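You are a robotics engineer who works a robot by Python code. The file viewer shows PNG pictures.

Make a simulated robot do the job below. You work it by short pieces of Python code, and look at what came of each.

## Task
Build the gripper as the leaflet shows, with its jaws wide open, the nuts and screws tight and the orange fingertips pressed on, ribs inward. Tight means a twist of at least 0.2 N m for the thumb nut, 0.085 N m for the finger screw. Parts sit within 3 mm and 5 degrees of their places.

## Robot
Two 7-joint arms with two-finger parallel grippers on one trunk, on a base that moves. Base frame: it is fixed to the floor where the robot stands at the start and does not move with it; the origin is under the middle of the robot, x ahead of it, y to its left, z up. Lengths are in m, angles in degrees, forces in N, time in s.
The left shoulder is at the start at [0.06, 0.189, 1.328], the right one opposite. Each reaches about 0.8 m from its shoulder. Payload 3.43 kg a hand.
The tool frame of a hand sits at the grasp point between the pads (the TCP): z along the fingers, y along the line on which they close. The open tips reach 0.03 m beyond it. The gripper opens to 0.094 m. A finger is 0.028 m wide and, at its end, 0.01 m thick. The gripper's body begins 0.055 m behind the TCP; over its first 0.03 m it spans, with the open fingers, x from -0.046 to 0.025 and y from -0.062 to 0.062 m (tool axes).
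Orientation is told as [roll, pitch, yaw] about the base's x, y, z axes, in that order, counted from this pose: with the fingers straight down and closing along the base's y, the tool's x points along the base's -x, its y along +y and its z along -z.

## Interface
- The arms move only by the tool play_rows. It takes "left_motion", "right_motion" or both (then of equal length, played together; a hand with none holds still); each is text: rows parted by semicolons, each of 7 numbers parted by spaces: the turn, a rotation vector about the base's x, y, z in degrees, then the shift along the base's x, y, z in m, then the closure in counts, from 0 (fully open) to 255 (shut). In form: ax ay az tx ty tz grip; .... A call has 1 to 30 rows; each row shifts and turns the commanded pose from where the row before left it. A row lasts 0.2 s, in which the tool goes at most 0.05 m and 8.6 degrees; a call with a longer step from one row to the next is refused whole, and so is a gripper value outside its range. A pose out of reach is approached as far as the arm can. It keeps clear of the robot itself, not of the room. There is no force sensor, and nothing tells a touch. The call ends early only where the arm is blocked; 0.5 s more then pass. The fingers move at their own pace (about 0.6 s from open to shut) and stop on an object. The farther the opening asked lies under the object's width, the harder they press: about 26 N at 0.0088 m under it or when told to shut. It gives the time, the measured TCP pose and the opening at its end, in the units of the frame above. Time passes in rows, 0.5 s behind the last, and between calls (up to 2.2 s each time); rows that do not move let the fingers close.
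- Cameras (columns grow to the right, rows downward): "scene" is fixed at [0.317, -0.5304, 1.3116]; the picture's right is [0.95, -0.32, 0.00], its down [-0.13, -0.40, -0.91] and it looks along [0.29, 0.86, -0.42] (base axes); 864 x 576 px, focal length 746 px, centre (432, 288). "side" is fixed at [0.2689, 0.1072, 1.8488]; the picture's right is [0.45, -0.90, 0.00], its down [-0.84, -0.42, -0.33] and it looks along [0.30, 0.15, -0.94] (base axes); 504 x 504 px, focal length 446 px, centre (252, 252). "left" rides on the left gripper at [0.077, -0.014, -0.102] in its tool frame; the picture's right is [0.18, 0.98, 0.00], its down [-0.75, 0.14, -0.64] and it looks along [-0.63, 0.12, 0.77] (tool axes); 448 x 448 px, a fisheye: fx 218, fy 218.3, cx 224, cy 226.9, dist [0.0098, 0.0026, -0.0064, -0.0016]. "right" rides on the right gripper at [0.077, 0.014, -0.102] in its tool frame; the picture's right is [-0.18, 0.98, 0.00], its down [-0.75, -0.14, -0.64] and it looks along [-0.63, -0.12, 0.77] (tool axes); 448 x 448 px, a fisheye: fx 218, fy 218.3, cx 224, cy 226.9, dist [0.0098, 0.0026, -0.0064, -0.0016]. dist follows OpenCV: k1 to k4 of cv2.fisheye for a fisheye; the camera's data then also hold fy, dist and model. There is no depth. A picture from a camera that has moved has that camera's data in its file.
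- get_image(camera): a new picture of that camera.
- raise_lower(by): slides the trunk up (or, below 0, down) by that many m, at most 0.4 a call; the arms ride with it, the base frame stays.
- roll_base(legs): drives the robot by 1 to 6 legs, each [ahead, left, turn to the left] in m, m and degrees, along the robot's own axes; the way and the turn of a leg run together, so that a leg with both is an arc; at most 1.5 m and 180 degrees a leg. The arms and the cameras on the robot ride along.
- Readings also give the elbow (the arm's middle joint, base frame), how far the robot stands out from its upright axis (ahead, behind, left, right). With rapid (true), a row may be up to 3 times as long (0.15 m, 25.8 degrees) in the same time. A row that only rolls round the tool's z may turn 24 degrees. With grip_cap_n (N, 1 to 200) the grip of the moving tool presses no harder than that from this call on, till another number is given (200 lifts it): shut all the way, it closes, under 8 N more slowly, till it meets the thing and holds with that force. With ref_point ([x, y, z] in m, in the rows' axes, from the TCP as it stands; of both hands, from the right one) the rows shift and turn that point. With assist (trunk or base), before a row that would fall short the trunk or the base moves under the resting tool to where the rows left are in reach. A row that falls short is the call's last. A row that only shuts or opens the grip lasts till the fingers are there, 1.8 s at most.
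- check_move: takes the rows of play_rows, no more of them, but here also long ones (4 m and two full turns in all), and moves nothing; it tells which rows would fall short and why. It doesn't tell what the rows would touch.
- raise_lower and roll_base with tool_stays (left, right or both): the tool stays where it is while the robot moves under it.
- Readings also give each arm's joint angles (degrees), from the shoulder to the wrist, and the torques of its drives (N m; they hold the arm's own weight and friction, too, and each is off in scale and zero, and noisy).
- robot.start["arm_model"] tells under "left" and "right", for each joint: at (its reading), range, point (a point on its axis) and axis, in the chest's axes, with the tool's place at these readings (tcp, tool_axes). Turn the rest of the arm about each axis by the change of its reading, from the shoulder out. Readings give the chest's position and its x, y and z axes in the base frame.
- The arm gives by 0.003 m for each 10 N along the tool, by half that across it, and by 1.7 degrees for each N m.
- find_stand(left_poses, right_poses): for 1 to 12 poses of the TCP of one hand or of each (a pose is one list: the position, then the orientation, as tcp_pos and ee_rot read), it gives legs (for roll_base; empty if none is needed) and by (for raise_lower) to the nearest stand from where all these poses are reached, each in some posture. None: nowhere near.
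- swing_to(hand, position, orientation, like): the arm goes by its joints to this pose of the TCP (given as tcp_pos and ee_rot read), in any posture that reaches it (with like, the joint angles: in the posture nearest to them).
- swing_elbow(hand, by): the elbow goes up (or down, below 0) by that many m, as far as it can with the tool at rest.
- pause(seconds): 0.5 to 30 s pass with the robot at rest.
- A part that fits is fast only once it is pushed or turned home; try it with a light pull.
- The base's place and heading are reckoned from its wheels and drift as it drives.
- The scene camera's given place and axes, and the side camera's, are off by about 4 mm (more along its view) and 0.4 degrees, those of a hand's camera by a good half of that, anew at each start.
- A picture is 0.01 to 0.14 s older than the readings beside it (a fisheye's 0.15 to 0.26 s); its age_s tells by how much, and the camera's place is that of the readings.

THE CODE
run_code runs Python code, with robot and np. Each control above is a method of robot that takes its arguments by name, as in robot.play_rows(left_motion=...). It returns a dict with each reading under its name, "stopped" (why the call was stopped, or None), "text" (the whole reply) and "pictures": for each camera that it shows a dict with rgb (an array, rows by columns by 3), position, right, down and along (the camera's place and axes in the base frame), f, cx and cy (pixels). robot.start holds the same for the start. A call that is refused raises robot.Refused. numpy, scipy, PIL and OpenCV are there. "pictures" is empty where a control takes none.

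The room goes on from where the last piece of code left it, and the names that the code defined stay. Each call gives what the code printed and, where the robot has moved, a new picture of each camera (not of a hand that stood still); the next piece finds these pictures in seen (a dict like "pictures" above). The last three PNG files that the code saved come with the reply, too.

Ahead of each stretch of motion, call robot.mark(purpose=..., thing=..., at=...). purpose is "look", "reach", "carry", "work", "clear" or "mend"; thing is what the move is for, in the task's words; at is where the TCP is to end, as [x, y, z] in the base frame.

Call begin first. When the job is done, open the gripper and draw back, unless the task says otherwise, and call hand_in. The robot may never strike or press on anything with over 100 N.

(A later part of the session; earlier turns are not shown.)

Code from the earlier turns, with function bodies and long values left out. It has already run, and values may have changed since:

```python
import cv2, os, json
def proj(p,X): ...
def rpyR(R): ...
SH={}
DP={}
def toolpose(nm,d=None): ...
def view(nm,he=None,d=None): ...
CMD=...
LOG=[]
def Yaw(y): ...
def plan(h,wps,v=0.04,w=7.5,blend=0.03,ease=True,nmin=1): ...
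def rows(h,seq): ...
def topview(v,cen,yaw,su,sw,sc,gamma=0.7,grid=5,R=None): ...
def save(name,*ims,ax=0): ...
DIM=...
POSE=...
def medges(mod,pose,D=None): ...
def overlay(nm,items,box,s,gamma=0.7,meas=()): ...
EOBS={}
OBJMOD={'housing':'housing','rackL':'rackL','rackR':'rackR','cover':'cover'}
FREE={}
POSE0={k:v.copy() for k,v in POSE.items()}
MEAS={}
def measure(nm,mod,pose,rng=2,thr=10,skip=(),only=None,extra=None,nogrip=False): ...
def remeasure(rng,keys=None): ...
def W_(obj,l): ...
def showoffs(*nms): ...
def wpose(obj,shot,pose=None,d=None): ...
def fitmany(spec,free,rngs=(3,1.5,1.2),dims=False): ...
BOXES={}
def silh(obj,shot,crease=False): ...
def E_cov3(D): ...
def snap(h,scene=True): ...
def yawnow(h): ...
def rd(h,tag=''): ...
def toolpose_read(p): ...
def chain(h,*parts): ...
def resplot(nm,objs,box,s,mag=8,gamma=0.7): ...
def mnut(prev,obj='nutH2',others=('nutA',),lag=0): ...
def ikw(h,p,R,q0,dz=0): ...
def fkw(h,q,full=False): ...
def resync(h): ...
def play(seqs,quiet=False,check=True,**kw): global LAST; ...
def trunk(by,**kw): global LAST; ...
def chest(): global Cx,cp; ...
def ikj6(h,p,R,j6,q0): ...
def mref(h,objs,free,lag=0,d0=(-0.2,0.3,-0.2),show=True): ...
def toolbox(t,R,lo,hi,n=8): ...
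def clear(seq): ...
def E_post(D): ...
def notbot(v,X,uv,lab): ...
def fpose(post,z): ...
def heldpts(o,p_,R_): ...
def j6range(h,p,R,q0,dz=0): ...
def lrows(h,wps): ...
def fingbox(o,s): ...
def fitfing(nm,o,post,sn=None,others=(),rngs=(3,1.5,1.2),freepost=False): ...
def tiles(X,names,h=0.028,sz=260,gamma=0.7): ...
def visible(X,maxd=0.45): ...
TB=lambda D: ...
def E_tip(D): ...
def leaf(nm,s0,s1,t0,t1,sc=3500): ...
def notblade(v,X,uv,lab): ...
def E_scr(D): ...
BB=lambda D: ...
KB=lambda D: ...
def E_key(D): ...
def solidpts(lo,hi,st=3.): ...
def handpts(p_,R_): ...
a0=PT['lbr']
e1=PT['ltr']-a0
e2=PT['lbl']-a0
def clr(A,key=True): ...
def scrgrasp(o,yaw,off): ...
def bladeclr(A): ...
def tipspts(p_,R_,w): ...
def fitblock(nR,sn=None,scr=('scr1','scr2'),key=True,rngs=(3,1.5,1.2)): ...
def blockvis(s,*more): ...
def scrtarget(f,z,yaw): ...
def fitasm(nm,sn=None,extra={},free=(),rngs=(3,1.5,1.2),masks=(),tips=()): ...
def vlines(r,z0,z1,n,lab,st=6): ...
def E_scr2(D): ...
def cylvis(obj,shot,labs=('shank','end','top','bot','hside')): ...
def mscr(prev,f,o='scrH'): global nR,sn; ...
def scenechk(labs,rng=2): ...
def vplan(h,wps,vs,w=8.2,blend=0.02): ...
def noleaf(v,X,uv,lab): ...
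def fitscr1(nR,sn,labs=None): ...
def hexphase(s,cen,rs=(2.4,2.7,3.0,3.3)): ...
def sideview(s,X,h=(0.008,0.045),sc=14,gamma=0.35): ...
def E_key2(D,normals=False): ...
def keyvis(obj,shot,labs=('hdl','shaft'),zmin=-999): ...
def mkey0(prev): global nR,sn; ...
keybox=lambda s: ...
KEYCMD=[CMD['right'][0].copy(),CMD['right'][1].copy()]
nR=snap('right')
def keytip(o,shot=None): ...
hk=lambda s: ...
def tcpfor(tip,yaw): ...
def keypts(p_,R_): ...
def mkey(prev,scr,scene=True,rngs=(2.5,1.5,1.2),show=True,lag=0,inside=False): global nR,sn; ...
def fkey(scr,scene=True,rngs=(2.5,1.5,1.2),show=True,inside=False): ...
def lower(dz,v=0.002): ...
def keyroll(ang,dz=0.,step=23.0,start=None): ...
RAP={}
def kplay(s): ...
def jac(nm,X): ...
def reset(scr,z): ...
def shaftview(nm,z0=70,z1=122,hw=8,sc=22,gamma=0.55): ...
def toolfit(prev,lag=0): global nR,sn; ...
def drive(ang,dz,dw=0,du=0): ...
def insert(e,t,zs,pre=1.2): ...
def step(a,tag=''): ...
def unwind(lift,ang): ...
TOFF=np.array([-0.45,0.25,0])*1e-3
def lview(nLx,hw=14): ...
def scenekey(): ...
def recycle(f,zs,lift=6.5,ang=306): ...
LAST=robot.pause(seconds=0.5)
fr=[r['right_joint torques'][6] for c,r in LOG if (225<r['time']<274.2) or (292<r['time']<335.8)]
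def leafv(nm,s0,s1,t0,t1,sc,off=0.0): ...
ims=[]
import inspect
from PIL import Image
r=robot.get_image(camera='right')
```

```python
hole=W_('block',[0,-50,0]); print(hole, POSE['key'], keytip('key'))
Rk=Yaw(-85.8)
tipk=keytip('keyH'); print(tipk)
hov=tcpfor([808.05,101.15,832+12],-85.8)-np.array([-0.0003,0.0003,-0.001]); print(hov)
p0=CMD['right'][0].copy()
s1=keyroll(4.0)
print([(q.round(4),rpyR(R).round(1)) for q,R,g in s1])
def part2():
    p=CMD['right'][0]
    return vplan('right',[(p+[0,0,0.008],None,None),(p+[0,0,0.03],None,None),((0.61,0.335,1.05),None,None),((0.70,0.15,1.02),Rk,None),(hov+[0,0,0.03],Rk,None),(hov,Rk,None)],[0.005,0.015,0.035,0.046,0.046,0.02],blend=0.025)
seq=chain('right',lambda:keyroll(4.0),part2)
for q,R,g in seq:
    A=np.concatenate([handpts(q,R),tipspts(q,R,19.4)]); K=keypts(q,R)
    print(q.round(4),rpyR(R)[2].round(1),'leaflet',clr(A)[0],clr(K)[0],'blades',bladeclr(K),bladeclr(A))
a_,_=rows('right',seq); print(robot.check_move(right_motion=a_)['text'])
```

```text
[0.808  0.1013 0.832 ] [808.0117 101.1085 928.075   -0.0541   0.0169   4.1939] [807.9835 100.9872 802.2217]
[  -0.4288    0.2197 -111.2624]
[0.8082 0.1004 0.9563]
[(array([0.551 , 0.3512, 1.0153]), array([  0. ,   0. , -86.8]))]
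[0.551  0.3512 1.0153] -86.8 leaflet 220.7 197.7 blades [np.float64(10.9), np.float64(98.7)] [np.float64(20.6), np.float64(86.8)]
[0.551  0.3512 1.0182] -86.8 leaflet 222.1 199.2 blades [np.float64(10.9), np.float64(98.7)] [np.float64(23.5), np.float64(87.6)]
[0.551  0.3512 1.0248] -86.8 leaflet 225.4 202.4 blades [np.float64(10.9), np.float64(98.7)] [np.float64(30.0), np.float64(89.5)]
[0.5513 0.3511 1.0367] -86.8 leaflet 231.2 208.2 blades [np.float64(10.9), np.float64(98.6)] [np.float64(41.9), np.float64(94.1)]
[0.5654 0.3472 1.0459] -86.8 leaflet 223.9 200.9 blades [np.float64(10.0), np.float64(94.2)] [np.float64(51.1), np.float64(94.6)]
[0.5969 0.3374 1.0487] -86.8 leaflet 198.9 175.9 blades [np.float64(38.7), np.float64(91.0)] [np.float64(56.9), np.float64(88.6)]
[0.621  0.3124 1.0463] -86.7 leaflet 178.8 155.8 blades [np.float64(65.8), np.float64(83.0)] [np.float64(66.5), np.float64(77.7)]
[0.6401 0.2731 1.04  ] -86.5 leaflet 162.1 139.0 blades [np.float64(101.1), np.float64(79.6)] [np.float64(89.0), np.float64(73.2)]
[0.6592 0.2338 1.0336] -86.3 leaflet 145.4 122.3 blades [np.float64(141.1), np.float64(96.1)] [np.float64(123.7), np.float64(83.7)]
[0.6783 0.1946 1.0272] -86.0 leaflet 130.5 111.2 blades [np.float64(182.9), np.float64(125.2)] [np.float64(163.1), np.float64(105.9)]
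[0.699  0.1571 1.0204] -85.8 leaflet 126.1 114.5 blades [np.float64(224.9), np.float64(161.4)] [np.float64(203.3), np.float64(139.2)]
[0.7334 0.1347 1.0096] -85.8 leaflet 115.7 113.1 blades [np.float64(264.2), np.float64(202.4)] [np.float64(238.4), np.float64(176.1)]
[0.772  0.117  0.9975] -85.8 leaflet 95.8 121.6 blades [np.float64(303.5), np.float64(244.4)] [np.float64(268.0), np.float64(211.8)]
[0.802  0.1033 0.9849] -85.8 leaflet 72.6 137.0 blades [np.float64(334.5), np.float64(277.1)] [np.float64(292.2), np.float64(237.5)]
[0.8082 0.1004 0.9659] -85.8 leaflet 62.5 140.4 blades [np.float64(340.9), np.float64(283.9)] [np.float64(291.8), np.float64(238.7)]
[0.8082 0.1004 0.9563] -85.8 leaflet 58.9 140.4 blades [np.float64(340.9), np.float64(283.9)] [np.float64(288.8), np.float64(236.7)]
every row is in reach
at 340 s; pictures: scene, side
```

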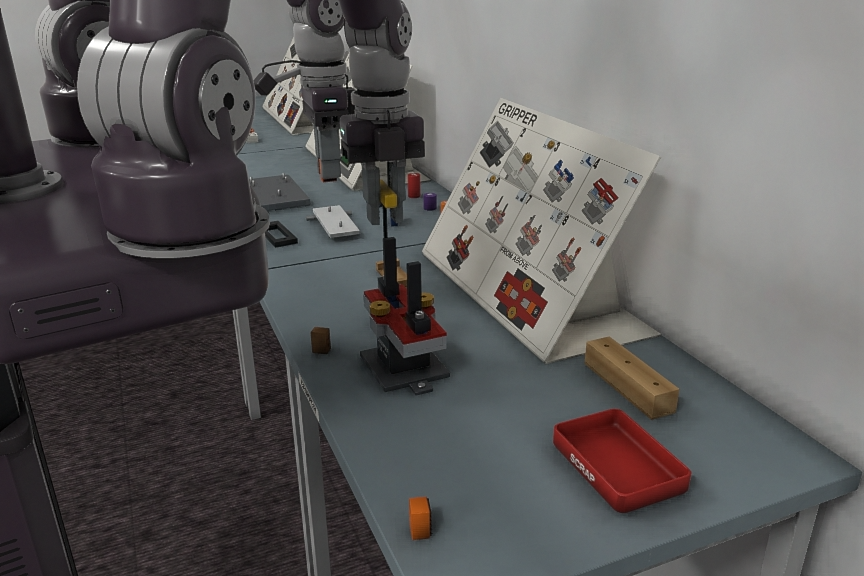

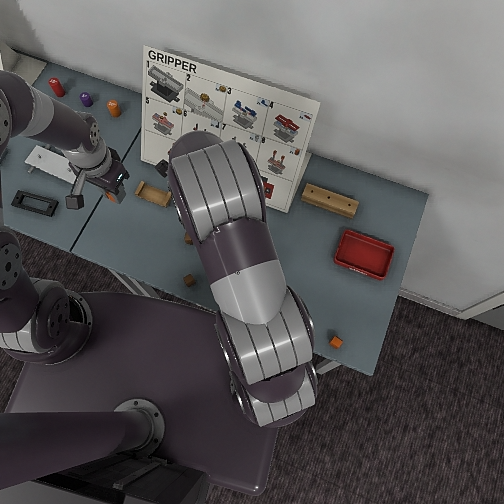

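```python
def part2():
    p=CMD['right'][0]
    return vplan('right',[(p+[0,0,0.010],None,None),(p+[0,0,0.032],None,None),((0.612,0.347,1.05),None,None),((0.70,0.15,1.02),Rk,None),(hov+[0,0,0.03],Rk,None),(hov,Rk,None)],[0.005,0.015,0.035,0.046,0.046,0.02],blend=0.02)
seq=chain('right',lambda:keyroll(4.0),part2); seq+= [seq[-1]]*2
print(min(min(bladeclr(keypts(q,R))) for q,R,g in seq))
robot.mark(purpose='carry',thing='hex key back to its block',at=[float(x) for x in hov])
play({'right':seq})
nR=snap('right'); toolpose(nR); DP[nR]=np.zeros(6); print(nR)
Image.fromarray(overlay(nR,[('block',POSE['block']),('key2',wpose('keyH',nR))],(100,40,348,288),4)).save('c.png')
print([k for k in EOBS if k[1]=='block'])
```

```text
10.3
right t 344.1 cmd [0.8082 0.1004 0.9563] [  0.    0.  -85.8] | read-cmd mm [-1.3  1.3 -4.4] fk-cmd [-1.7  1.2 -2.4] rot [-0.11  0.09 -0.3 ] open 0.0194 
   q [11.5, 48.6, 21.0, 66.9, -0.2, 43.4, 87.0] tq [0.8, -15.69, -8.66, -5.25, -0.04, -0.1, -0.05] chest [0.2175, 0.2684, 1.2036] stopped None
R143
[('R60', 'block'), ('R62', 'block'), ('S59', 'block'), ('D59', 'block'), ('R75', 'block'), ('R76', 'block'), ('R77', 'block'), ('R86', 'block'), ('R87', 'block'), ('R93', 'block'), ('R94', 'block'), ('R95', 'block')]
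at 344 s; pictures: scene, right, side, c.png
```

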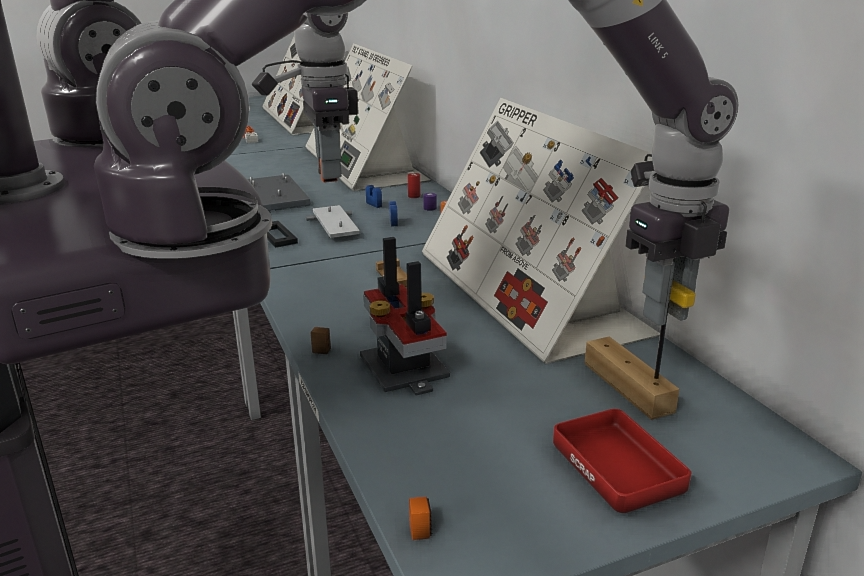

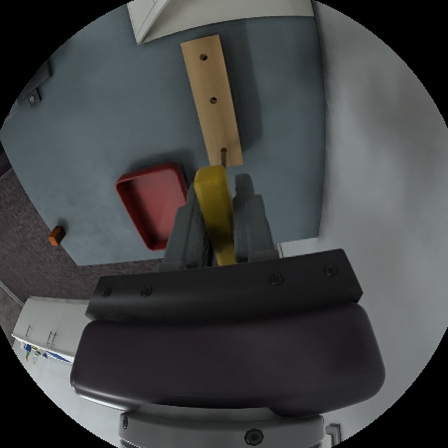

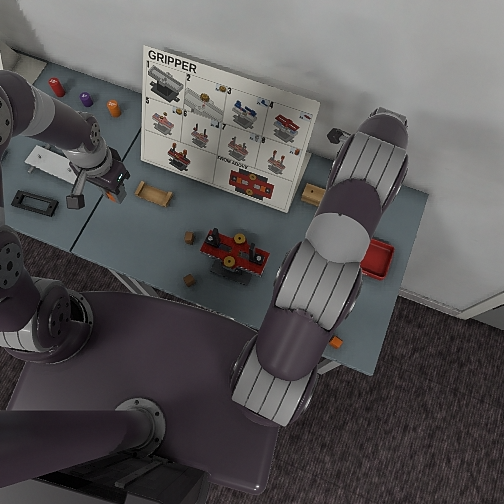

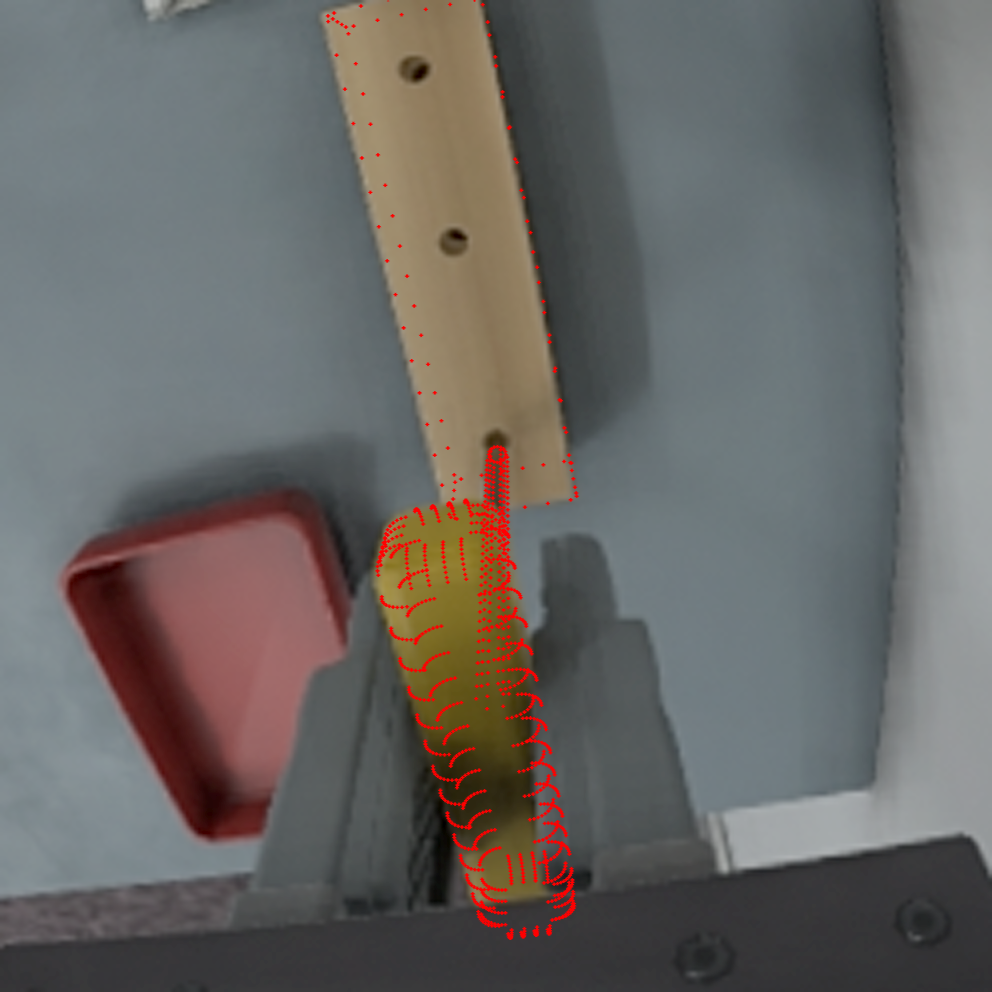

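```python
print(EOBS[('R95','block')]); print([k for k in EOBS if k[0]=='R95'])
sn='S'+nR[1:]
SH[nR]['sig']=1.5
fitmany({(nR,'block'):dict(extra=blockvis(nR,hk(nR)))},[],(3,1.5,1.2)); showoffs(nR,'R95','R94','R93')
t=keytip('keyH',nR); print('tip',t.round(2),'hole',(hole*1e3).round(2))
circ=np.array([W_('block',[3.4*np.cos(a),y+3.4*np.sin(a),0]) for y in(-50,0,50) for a in np.linspace(0,6.28,16)])
a=overlay(nR,[circ,t*1e-3],(195,130,255,190),10); a2=overlay(nR,[],(195,130,255,190),10)
b=overlay(sn,[circ,t*1e-3],(627,340,687,400),10); b2=overlay(sn,[],(627,340,687,400),10)
Image.fromarray(np.vstack([np.hstack([a,a2]),np.hstack([b,b2])])).save('c.png')
```

```text
{'extra': <function both.<locals>.<lambda> at 0x7f81f7852340>, 'thr': 8}
[('R95', 'keyH'), ('R95', 'block')]
DP {'R143': [0.76, -0.44, -1.09, -0.02, -0.02, 0.0]}
{('R143', 'block'): (40, 0.16)}
R143 seen-cmd mm [-0.13  0.76 -4.57] [-0.16  0.02 -0.3 ]
R95 seen-cmd mm [-0.17  0.67 -1.19] [-0.03  0.25 -0.18]
R94 seen-cmd mm [-0.32  0.01 -0.39] [-0.06  0.11 -0.17]
R93 seen-cmd mm [ 0.76  0.45 -0.48] [ 0.    0.04 -0.11]
tip [808.18 101.3  840.42] hole [808.03 101.33 832.02]
at 344 s; pictures: c.png
```

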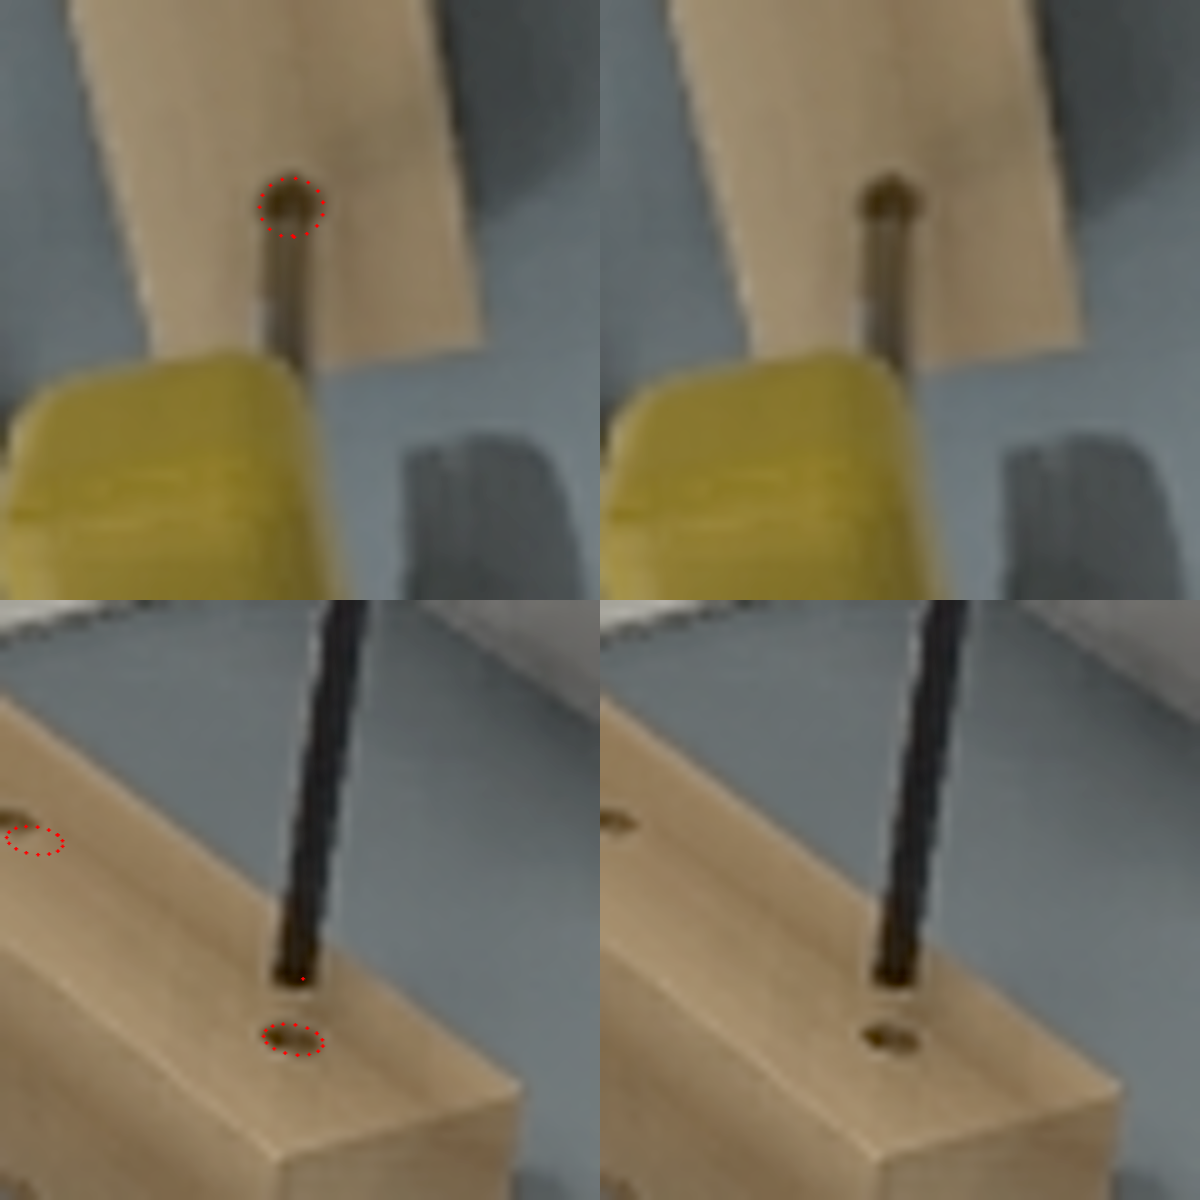

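```python
p=CMD['right'][0]+[0.00025,0,0]
robot.mark(purpose='carry',thing='hex key into its hole in the block',at=[float(x) for x in p+[0,0,-0.0135]])
seq=plan('right',[(p+[0,0,-0.0135],None,None)],v=0.005); seq+=[seq[-1]]*2
play({'right':seq})
pv=nR; nR=snap('right'); sn='S'+nR[1:]; toolpose(nR); DP[nR]=DP[pv].copy(); SH[nR]['sig']=1.5
fitmany({(nR,'block'):dict(extra=blockvis(nR,hk(nR)))},[],(3,1.5,1.2)); showoffs(nR)
t=keytip('keyH',nR); print('tip',t.round(2),'hole',(hole*1e3).round(2))
a=overlay(nR,[circ,t*1e-3],(195,130,255,190),10); a2=overlay(nR,[],(195,130,255,190),10)
b=overlay(sn,[circ,t*1e-3],(627,340,687,400),10); b2=overlay(sn,[],(627,340,687,400),10)
Image.fromarray(np.vstack([np.hstack([a,a2]),np.hstack([b,b2])])).save('c.png')
```

```text
right t 345.6 cmd [0.8084 0.1004 0.9428] [  0.    0.  -85.8] | read-cmd mm [-0.2  1.8 -3. ] fk-cmd [-1.5  2.3 -2.2] rot [-0.11  0.09 -0.3 ] open 0.0194 
   q [11.4, 50.3, 21.3, 66.0, -0.1, 42.3, 87.0] tq [1.03, -15.53, -8.51, -5.03, -0.05, 0.04, -0.05] chest [0.2175, 0.2684, 1.2036] stopped None
DP {'R144': [0.03, -0.02, -1.16, -0.01, -0.0, 0.03]}
{('R144', 'block'): (37, 0.2)}
R144 seen-cmd mm [-0.48  1.78 -4.02] [-0.11  0.06 -0.28]
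tip [808.01 102.42 827.47] hole [808.03 101.33 832.02]
at 346 s; pictures: scene, right, side, c.png
```

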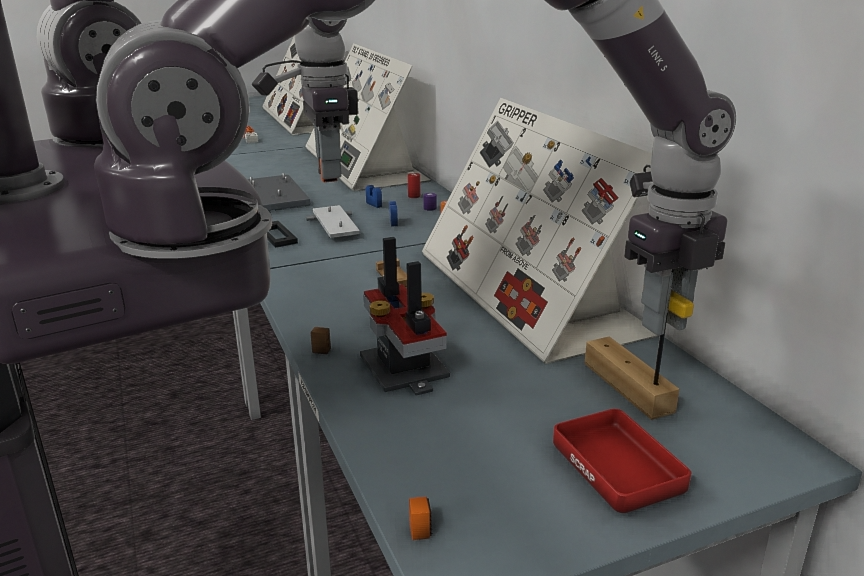

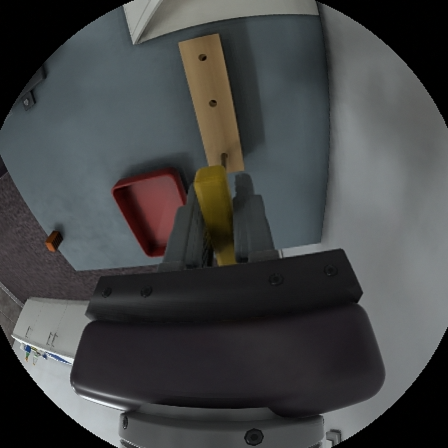

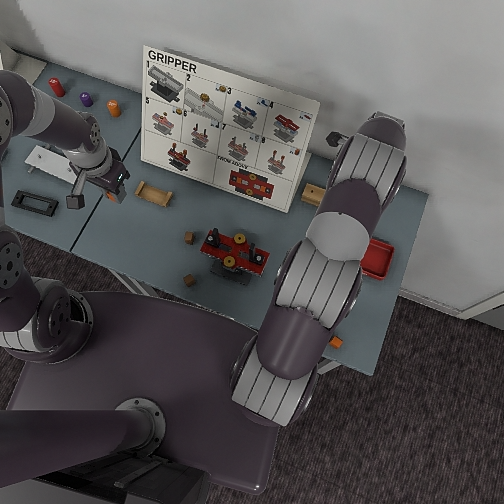

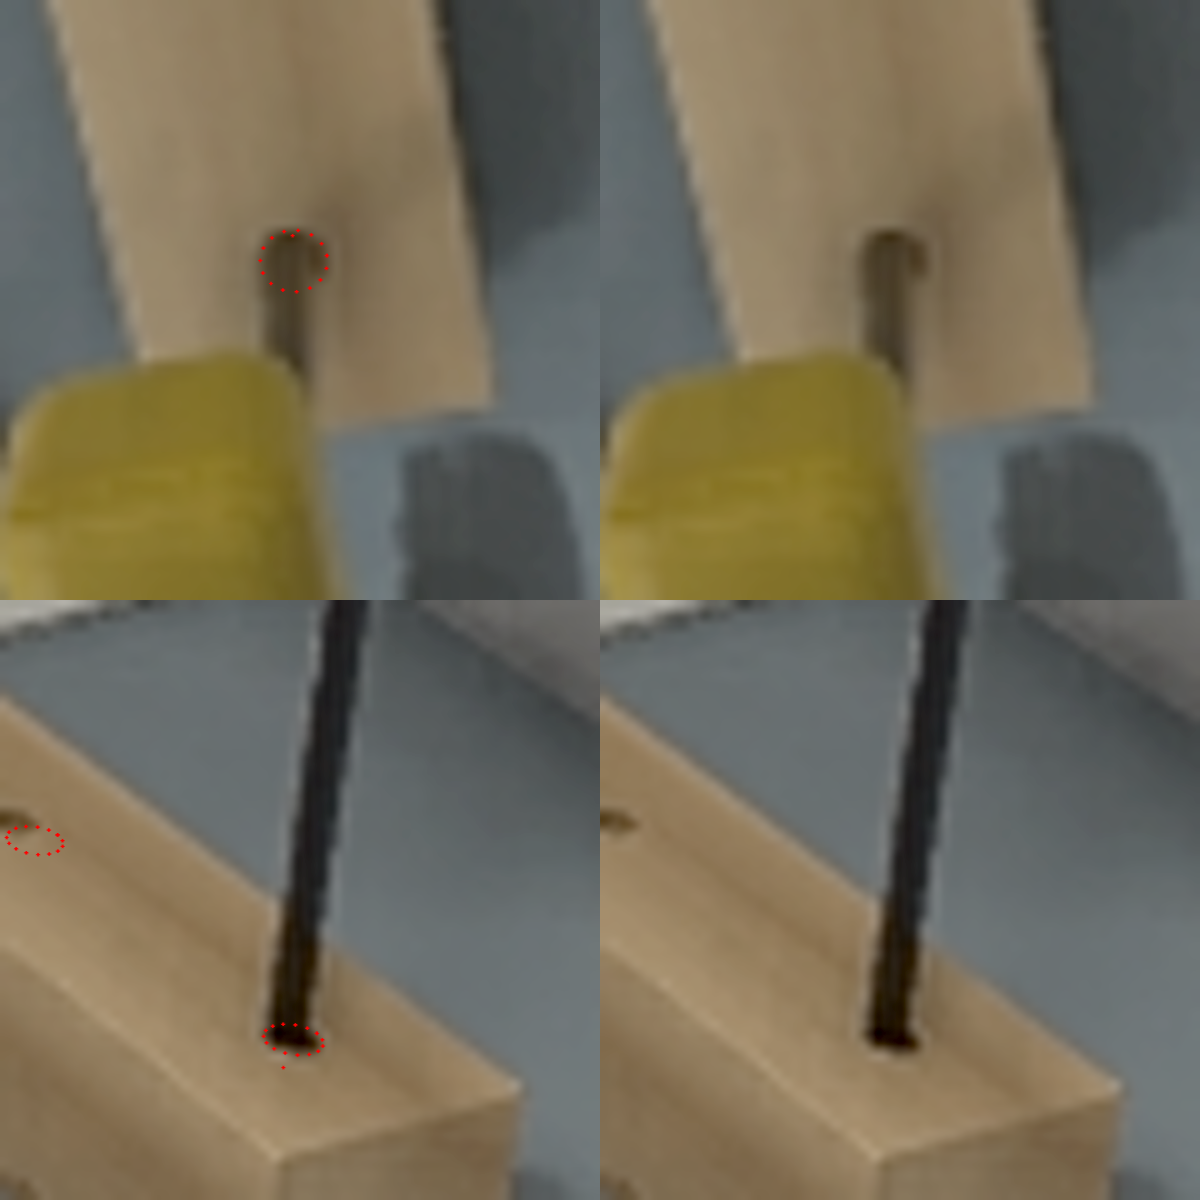

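```python
print([(k,list(EOBS[k])) for k in EOBS if 'tip' in k[1]])
print({k:round(v,2) for k,v in DIM.items() if k.startswith('t')})
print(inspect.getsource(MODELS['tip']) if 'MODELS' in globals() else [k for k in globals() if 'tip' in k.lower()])
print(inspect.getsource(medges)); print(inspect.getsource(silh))
nL=snap('left'); toolpose(nL); DP[nL]=np.zeros(6); print(nL)
a=overlay(nL,[('tip',wpose('tipLH',nL))],(170,150,280,280),7); a2=overlay(nL,[],(170,150,280,280),7)
Image.fromarray(np.hstack([a,a2])).save('c.png')
Image.fromarray(overlay(nL,[],(0,0,448,448),2)).save('b.png')
```

```text
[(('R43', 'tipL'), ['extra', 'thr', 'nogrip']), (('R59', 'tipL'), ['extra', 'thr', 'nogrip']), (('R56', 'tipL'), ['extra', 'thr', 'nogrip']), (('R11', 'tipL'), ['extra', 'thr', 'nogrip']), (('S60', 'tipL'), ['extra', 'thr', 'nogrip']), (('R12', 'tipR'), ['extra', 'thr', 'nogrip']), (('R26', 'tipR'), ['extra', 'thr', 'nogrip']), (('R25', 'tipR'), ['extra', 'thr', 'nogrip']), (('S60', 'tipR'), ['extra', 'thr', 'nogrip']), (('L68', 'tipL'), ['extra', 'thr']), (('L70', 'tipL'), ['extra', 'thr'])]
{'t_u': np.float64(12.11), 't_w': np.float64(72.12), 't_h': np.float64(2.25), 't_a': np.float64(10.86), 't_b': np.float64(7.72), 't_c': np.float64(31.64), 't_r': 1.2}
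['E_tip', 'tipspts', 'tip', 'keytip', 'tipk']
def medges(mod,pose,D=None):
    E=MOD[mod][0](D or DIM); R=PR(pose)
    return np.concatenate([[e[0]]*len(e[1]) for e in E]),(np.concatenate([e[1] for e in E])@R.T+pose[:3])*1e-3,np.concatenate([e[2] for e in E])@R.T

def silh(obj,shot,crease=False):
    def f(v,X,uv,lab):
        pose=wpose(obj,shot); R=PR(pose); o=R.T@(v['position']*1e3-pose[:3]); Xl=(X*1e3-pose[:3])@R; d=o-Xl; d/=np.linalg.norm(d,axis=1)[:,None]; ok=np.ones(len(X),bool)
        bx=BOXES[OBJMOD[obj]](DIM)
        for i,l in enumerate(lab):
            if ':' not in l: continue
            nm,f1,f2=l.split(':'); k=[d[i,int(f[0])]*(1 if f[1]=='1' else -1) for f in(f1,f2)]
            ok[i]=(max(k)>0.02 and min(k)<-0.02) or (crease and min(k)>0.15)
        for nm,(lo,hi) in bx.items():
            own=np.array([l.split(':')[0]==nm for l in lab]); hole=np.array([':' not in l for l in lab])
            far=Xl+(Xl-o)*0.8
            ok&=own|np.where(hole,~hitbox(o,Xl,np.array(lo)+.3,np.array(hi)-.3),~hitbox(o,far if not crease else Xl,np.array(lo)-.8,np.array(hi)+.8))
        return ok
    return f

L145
at 346 s; pictures: c.png, b.png
```

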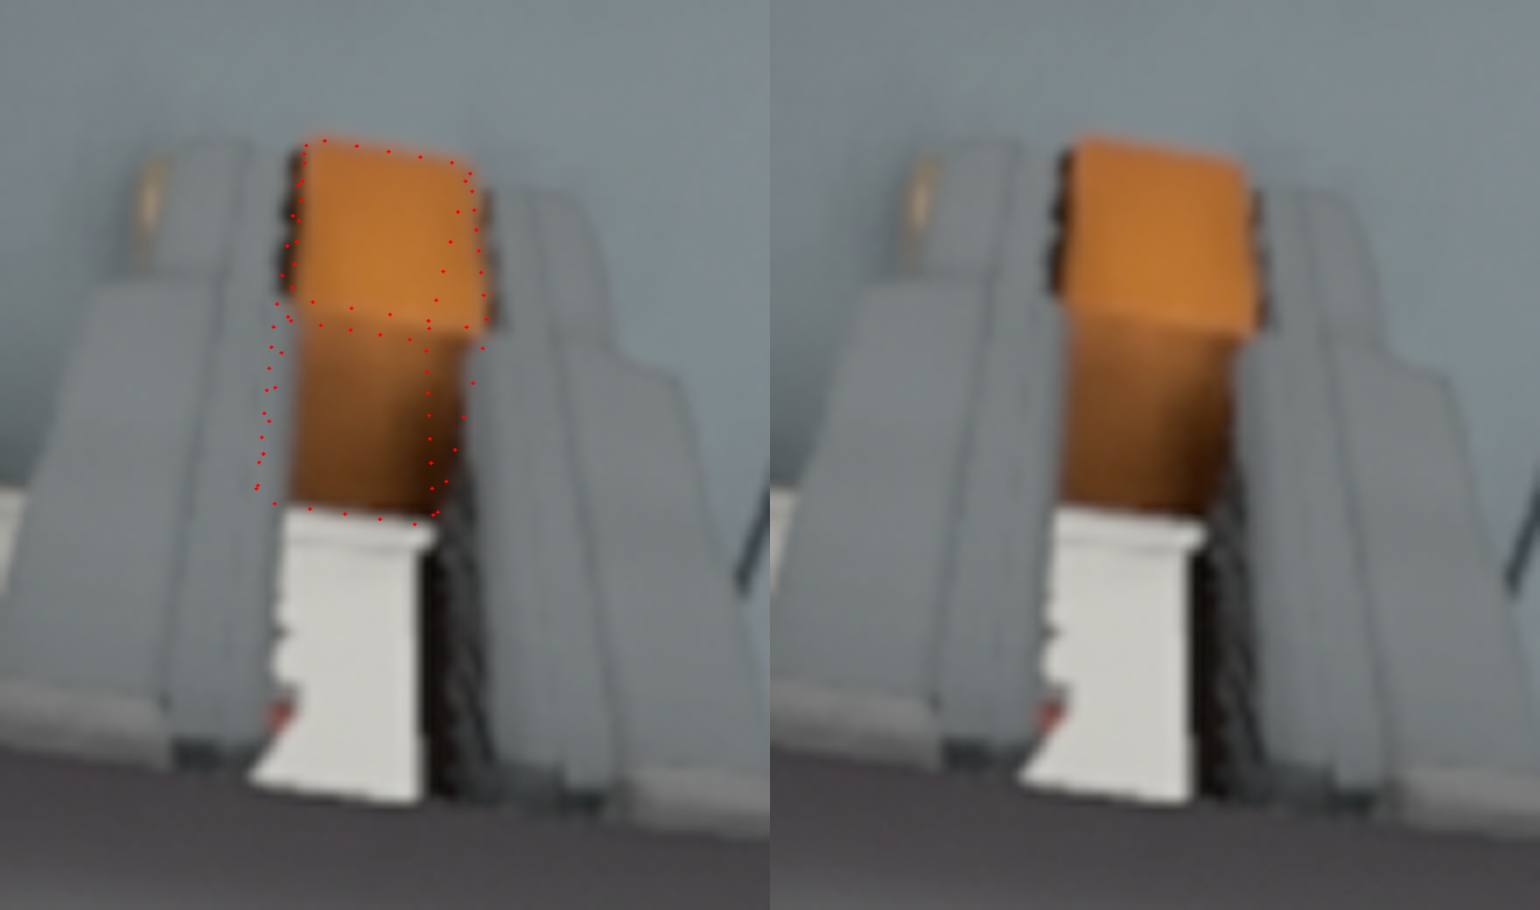

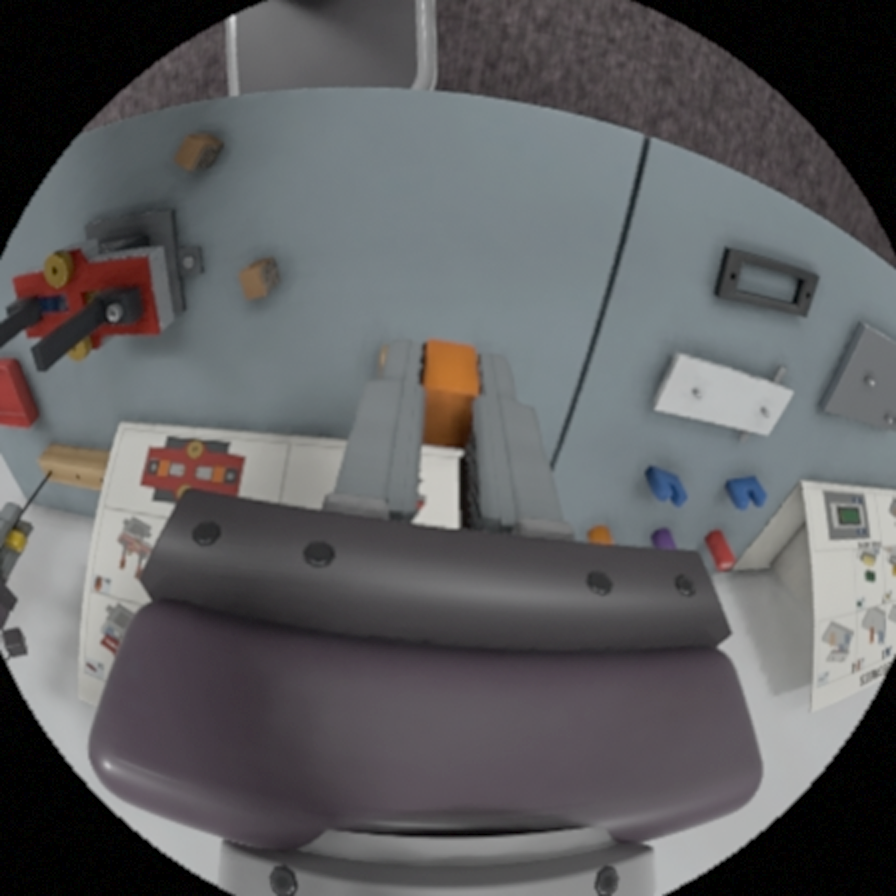

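```python
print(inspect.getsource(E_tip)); print(BOXES['tip'](DIM)); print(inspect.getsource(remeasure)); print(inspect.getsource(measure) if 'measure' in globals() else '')
print(sorted(set(medges('tip',np.zeros(6))[0])))
sL_='S'+nL[1:]
a=overlay(sL_,[('tip',wpose('tipLH',sL_))],(305,135,355,195),12); a2=overlay(sL_,[],(305,135,355,195),12)
Image.fromarray(np.hstack([a,a2])).save('c.png')
```

```text
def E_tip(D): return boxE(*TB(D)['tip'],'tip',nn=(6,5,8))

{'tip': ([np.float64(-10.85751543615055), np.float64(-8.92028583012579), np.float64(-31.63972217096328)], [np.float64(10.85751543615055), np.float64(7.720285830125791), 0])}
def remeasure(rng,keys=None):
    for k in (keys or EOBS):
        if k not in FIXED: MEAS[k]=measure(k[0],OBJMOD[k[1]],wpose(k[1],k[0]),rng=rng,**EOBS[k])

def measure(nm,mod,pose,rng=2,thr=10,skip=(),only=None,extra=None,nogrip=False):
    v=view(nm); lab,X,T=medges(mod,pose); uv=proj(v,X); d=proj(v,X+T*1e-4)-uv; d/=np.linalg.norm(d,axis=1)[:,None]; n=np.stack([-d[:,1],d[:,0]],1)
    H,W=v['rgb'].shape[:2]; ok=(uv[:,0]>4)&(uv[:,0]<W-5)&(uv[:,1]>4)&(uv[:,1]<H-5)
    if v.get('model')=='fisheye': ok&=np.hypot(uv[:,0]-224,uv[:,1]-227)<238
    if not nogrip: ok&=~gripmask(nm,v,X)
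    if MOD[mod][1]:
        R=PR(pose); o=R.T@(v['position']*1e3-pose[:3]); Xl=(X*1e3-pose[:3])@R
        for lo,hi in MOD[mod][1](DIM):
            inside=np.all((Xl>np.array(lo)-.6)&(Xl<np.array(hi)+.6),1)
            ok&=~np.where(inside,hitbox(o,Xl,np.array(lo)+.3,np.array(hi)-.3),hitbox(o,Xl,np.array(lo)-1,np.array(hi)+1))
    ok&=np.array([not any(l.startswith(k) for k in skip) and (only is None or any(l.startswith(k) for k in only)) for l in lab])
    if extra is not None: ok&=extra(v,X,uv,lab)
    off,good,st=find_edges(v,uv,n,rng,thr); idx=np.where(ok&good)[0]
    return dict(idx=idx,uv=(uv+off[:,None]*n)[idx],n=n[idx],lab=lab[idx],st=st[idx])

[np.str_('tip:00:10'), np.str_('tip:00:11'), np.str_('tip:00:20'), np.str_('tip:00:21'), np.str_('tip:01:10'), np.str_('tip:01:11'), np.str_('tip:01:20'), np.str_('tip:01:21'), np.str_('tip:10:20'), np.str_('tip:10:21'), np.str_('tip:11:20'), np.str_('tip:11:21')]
at 346 s; pictures: c.png
```

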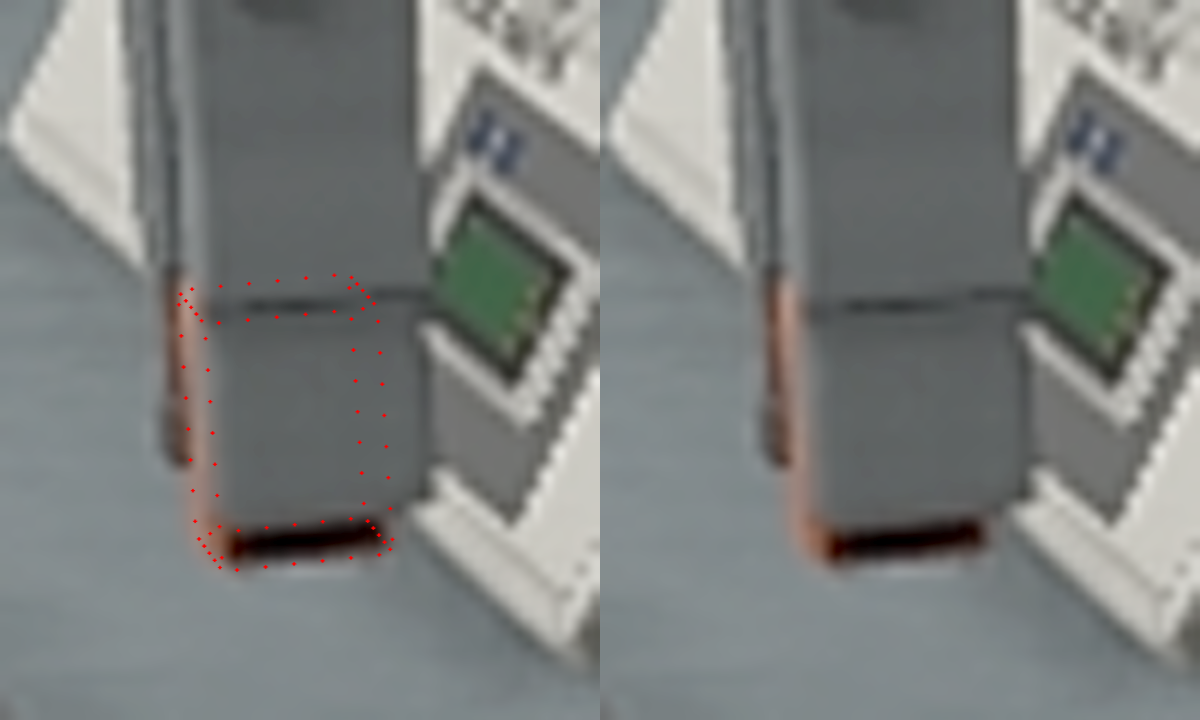

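```python
def tipvis(labs=('tip:00:20','tip:00:10','tip:00:11','tip:01:21','tip:00:21')):
    return lambda v,X,uv,lab:np.isin(lab,labs)
SH[nL]['sig']=1.5
print(FREE['tipLH'],POSE0['tipLH'])
fitmany({(nL,'tipLH'):dict(extra=tipvis(),nogrip=True,thr=6)},['tipLH'],(2,1.5,1.2))
print(POSE['tipLH'].round(2))
m=MEAS[(nL,'tipLH')]; P=proj(view(nL),medges('tip',wpose('tipLH',nL))[1][m['idx']]); r=((m['uv']-P)*m['n']).sum(1)
for l in sorted(set(m['lab'])): print(l,(r[m['lab']==l]).round(2),m['n'][m['lab']==l][0].round(2))
Image.fromarray(overlay(nL,[('tip',wpose('tipLH',nL))],(195,160,255,235),12,meas=[m])).save('c.png')
```

```text
[1, 1, 0.7, 0.5, 0.7, 0.5] [ 0.16  1.   -8.    0.    0.    0.  ]
DP {'L145': [-0.0, -0.0, 0.0, 0.0, 0.0, 0.0]}
tipLH [ 0.46  1.21 -7.88 -0.03  1.12  0.01] sd [0.34 0.16 0.49 0.37 0.42 0.47]
{('L145', 'tipLH'): (30, 0.32)}
[ 0.46  1.21 -7.88 -0.03  1.12  0.01]
tip:00:10 [ 0.1   0.19  0.03 -0.23 -0.41 -0.06  0.09 -0.23] [-1.  -0.1]
tip:00:11 [-0.01 -0.58 -0.62  0.32  0.24 -0.16  0.09  0.5 ] [-0.99  0.1 ]
tip:00:20 [-0.12 -0.04 -0.21 -0.14 -0.15] [-0.16  0.99]
tip:00:21 [0.96 0.28 0.44 0.49 0.45] [-0.16  0.99]
tip:01:21 [-0.02  0.13 -0.4  -0.25] [-0.15  0.99]
at 346 s; pictures: c.png
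```

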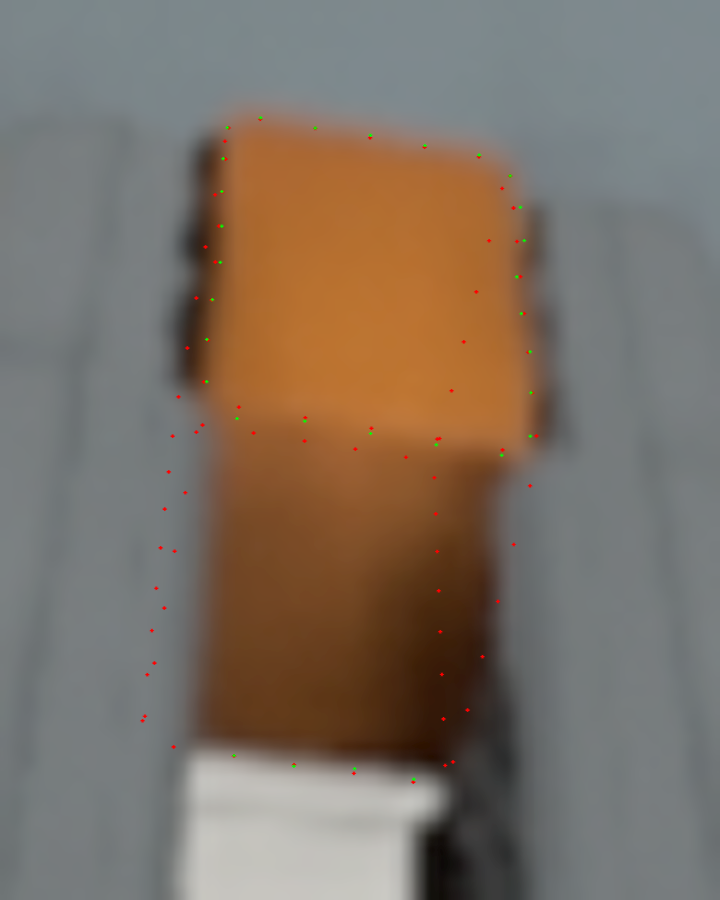

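```python
p=CMD['right'][0]+[0.0001,-0.0006,-0.0248]
robot.mark(purpose='carry',thing='hex key into its hole in the block',at=[float(x) for x in p])
seq=plan('right',[(p,None,None)],v=0.008); seq+=[seq[-1]]
play({'right':seq})
pv=nR; nR=snap('right'); sn='S'+nR[1:]; toolpose(nR); DP[nR]=DP[pv].copy(); SH[nR]['sig']=1.5
fitmany({(nR,'block'):dict(extra=blockvis(nR,hk(nR)))},[],(3,1.5,1.2)); showoffs(nR)
t=keytip('keyH',nR); print('tip',t.round(2),'hole',(hole*1e3).round(2)); print(wpose('keyH',nR).round(2),POSE['key'].round(2))
```

```text
right t 347.1 cmd [0.8085 0.0998 0.918 ] [  0.    0.  -85.8] | read-cmd mm [ 0.4  2.7 -3.4] fk-cmd [-1.5  1.8 -2.3] rot [-0.11  0.09 -0.3 ] open 0.0194 
   q [11.5, 53.7, 21.7, 64.1, -0.2, 40.5, 87.1] tq [1.22, -15.45, -7.9, -4.75, 0.07, -0.26, -0.09] chest [0.2174, 0.2684, 1.2036] stopped None
DP {'R146': [-0.44, -0.05, -0.62, -0.01, 0.0, 0.01]}
{('R146', 'block'): (34, 0.16)}
R146 seen-cmd mm [-0.53  1.92 -4.25] [-0.13  0.13 -0.31]
tip [807.92 101.93 802.45] hole [808.03 101.33 832.02]
[807.78 101.96 928.3   -0.02  -0.06   3.78] [808.01 101.11 928.07  -0.05   0.02   4.19]
at 347 s; pictures: scene, right, side
```

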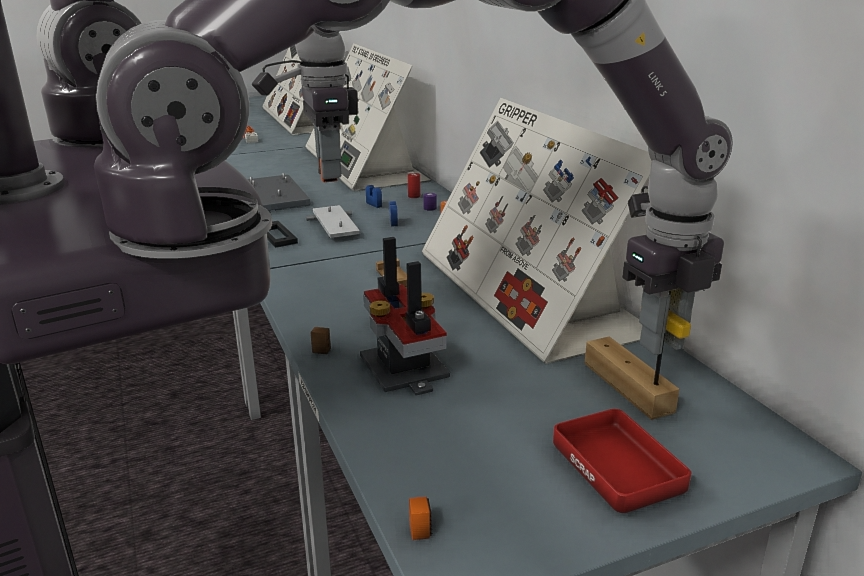

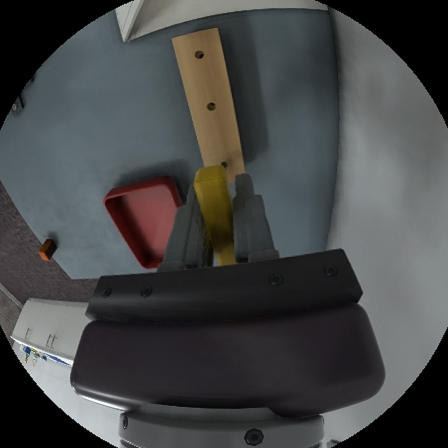

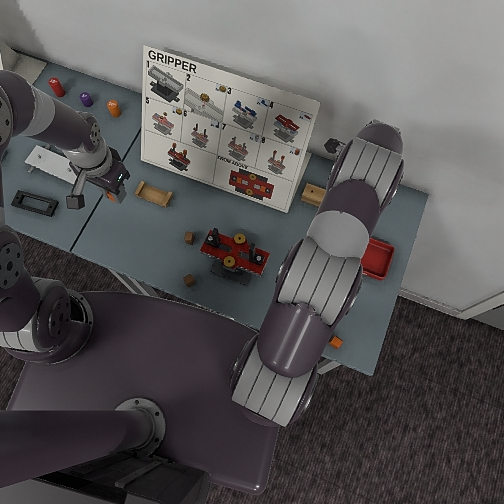

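```python
pg=W_('tipR',[0,-1.2,8]); print(pg)
bl={f:W_(f,[0,-15.8,64.34]) for f in('fingLS','fingRS')}; print(bl)
sv=list(CMD['right'])
for yg,yb in((-101.16,4.3),(78.84,184.3)):
    p0=CMD['right'][0]
    txt=[];prev=(p0,-85.8)
    for q,y in[(p0+[0,0,0.06],-85.8),((0.6,0.03,0.96),(-85.8+yg)/2),(pg+[0,0,0.05],yg),(pg,yg),(pg+[0,0,0.1],yg),(bl['fingRS']+[0,0,0.06],yb),(bl['fingRS']+[0,0,0.01],yb)]:
        d=np.array(q)-prev[0]; txt.append('0 0 %.2f %.4f %.4f %.4f 170'%(y-prev[1],*d)); prev=(np.array(q),y)
    print(yg,robot.check_move(right_motion=';'.join(txt))['text'])
```

```text
[ 0.4803 -0.004   0.8389]
{'fingLS': array([0.5507, 0.3365, 0.9648]), 'fingRS': array([0.5559, 0.2488, 0.9649])}
-101.16 every row is in reach
78.84 every row is in reach
at 347 s; pictures: scene, side
```

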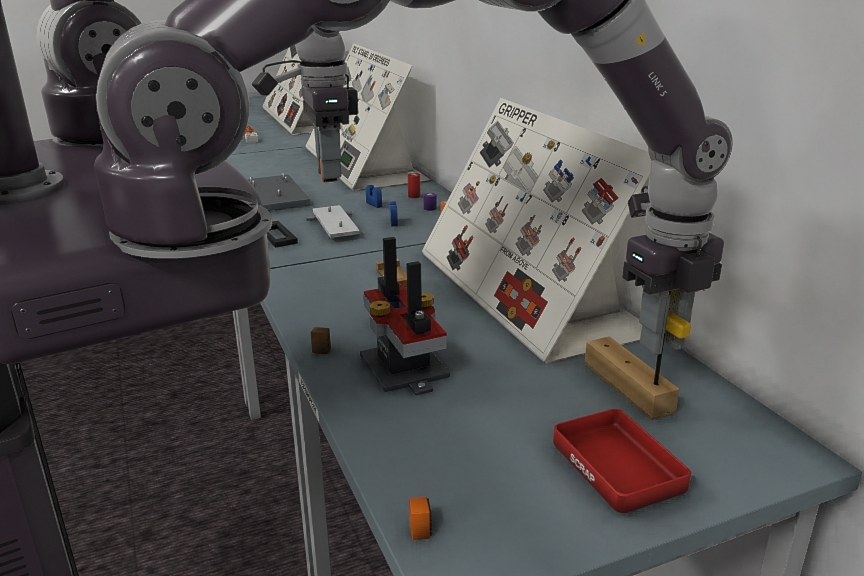

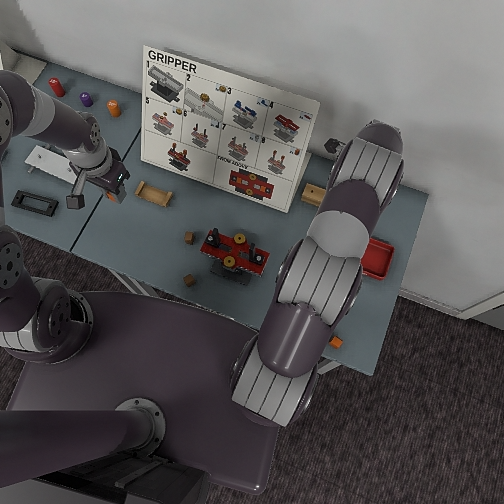

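```python
chest()
q=np.array(LAST['right_joint angles'])
p0=CMD['right'][0]
path=[(p0+[0,0,0.06],-85.8),((0.7,0.07,0.97),-90),((0.6,0.03,0.94),-95),((0.53,0.01,0.91),-100),(pg+[0,0,0.05],-101.16),(pg,-101.16),(pg+[0,0,0.05],-101.16),((0.53,0.05,0.95),-70),((0.56,0.15,1.02),-30),(bl['fingRS']+[0,0,0.06],4.3),(bl['fingRS']+[0,0,0.01],4.3)]
for p_,y in path:
    r=ikw('right',p_,Yaw(y),q); q=np.array(r[0] if isinstance(r,tuple) else r); print(np.round(p_,3),y,q.round(0))
q=np.array(LAST['left_joint angles']); print(q)
for p_,y in[((0.54,0.45,1.03),2),(bl['fingLS']+[0,0,0.05],4),(bl['fingLS']+[0,0,0.01],4)]:
    r=ikw('left',p_,Yaw(y),q); q=np.array(r[0] if isinstance(r,tuple) else r); print(np.round(p_,3),y,q.round(0))
# earlier postures of the right arm near there
for c,r in LOG:
    p_=c['right'][0]
    if np.hypot(p_[0]-0.48,p_[1]-0.0)<0.13: print(r['time'],p_.round(3),rpyR(c['right'][1]).round(0),r['right_joint angles'],r['chest position'][2])
```

```text
[0.809 0.1   0.978] -85.8 [12. 46. 20. 67. -0. 46. 86.]
[0.7  0.07 0.97] -90 [16. 27. 32. 93. -0. 28. 86.]
[0.6  0.03 0.94] -95 [ 25.  18.  42. 109.  -0.  11.  82.]
[0.53 0.01 0.91] -100 [ 34.  17.  49. 116.   1.  -2.  78.]
[ 0.48  -0.004  0.889] -101.16 [ 43.  18.  55. 118.   0. -11.  70.]
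[ 0.48  -0.004  0.839] -101.16 [ 43.  29.  59. 108.   0. -17.  70.]
[ 0.48  -0.004  0.889] -101.16 [ 43.  19.  55. 118.   0. -12.  70.]
[0.53 0.05 0.95] -70 [ 24.  10.  44. 124.  -2.   2.  60.]
[0.56 0.15 1.02] -30 [ -0.   2.  34. 124.  -0.  19.  43.]
[0.556 0.249 1.025] 4.3 [-20.   7.  32. 118.  -0.  24.  28.]
[0.556 0.249 0.975] 4.3 [-20.  14.  37. 115.  -0.  15.  29.]
[  6.   10.5  29.6 115.7  -0.1  24.1 -17.8]
[0.54 0.45 1.03] 2 [-15.  10.  28. 115.   0.  26.   5.]
[0.551 0.337 1.015] 4 [-34.  18.  27. 107.   0.  28.  26.]
[0.551 0.337 0.975] 4 [-34.  23.  30. 105.   0.  22.  26.]
22.2 [0.537 0.013 0.843] [  0.   0. -21.] [32.9, 37.5, 43.7, 110.8, -0.4, -12.1, 0.6] 1.2042
22.8 [0.537 0.013 0.843] [  0.   0. -21.] [32.9, 37.5, 43.6, 110.8, -0.3, -12.0, 0.5] 1.2042
25.6 [0.537 0.013 0.843] [  0.   0. -21.] [32.8, 36.5, 43.4, 111.7, -0.3, -11.6, 0.5] 1.2002
26.9 [0.537 0.013 0.843] [  0.   0. -21.] [32.8, 36.5, 43.4, 111.7, -0.3, -11.6, 0.5] 1.2002
28.2 [0.537 0.013 0.843] [  0.   0. -21.] [32.8, 36.5, 43.4, 111.7, -0.3, -11.6, 0.6] 1.2003
28.9 [0.537 0.013 0.843] [  0.   0. -21.] [32.8, 36.5, 43.4, 111.7, -0.3, -11.6, 0.5] 1.2002
at 347 s; pictures: none, as the robot has not moved
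```

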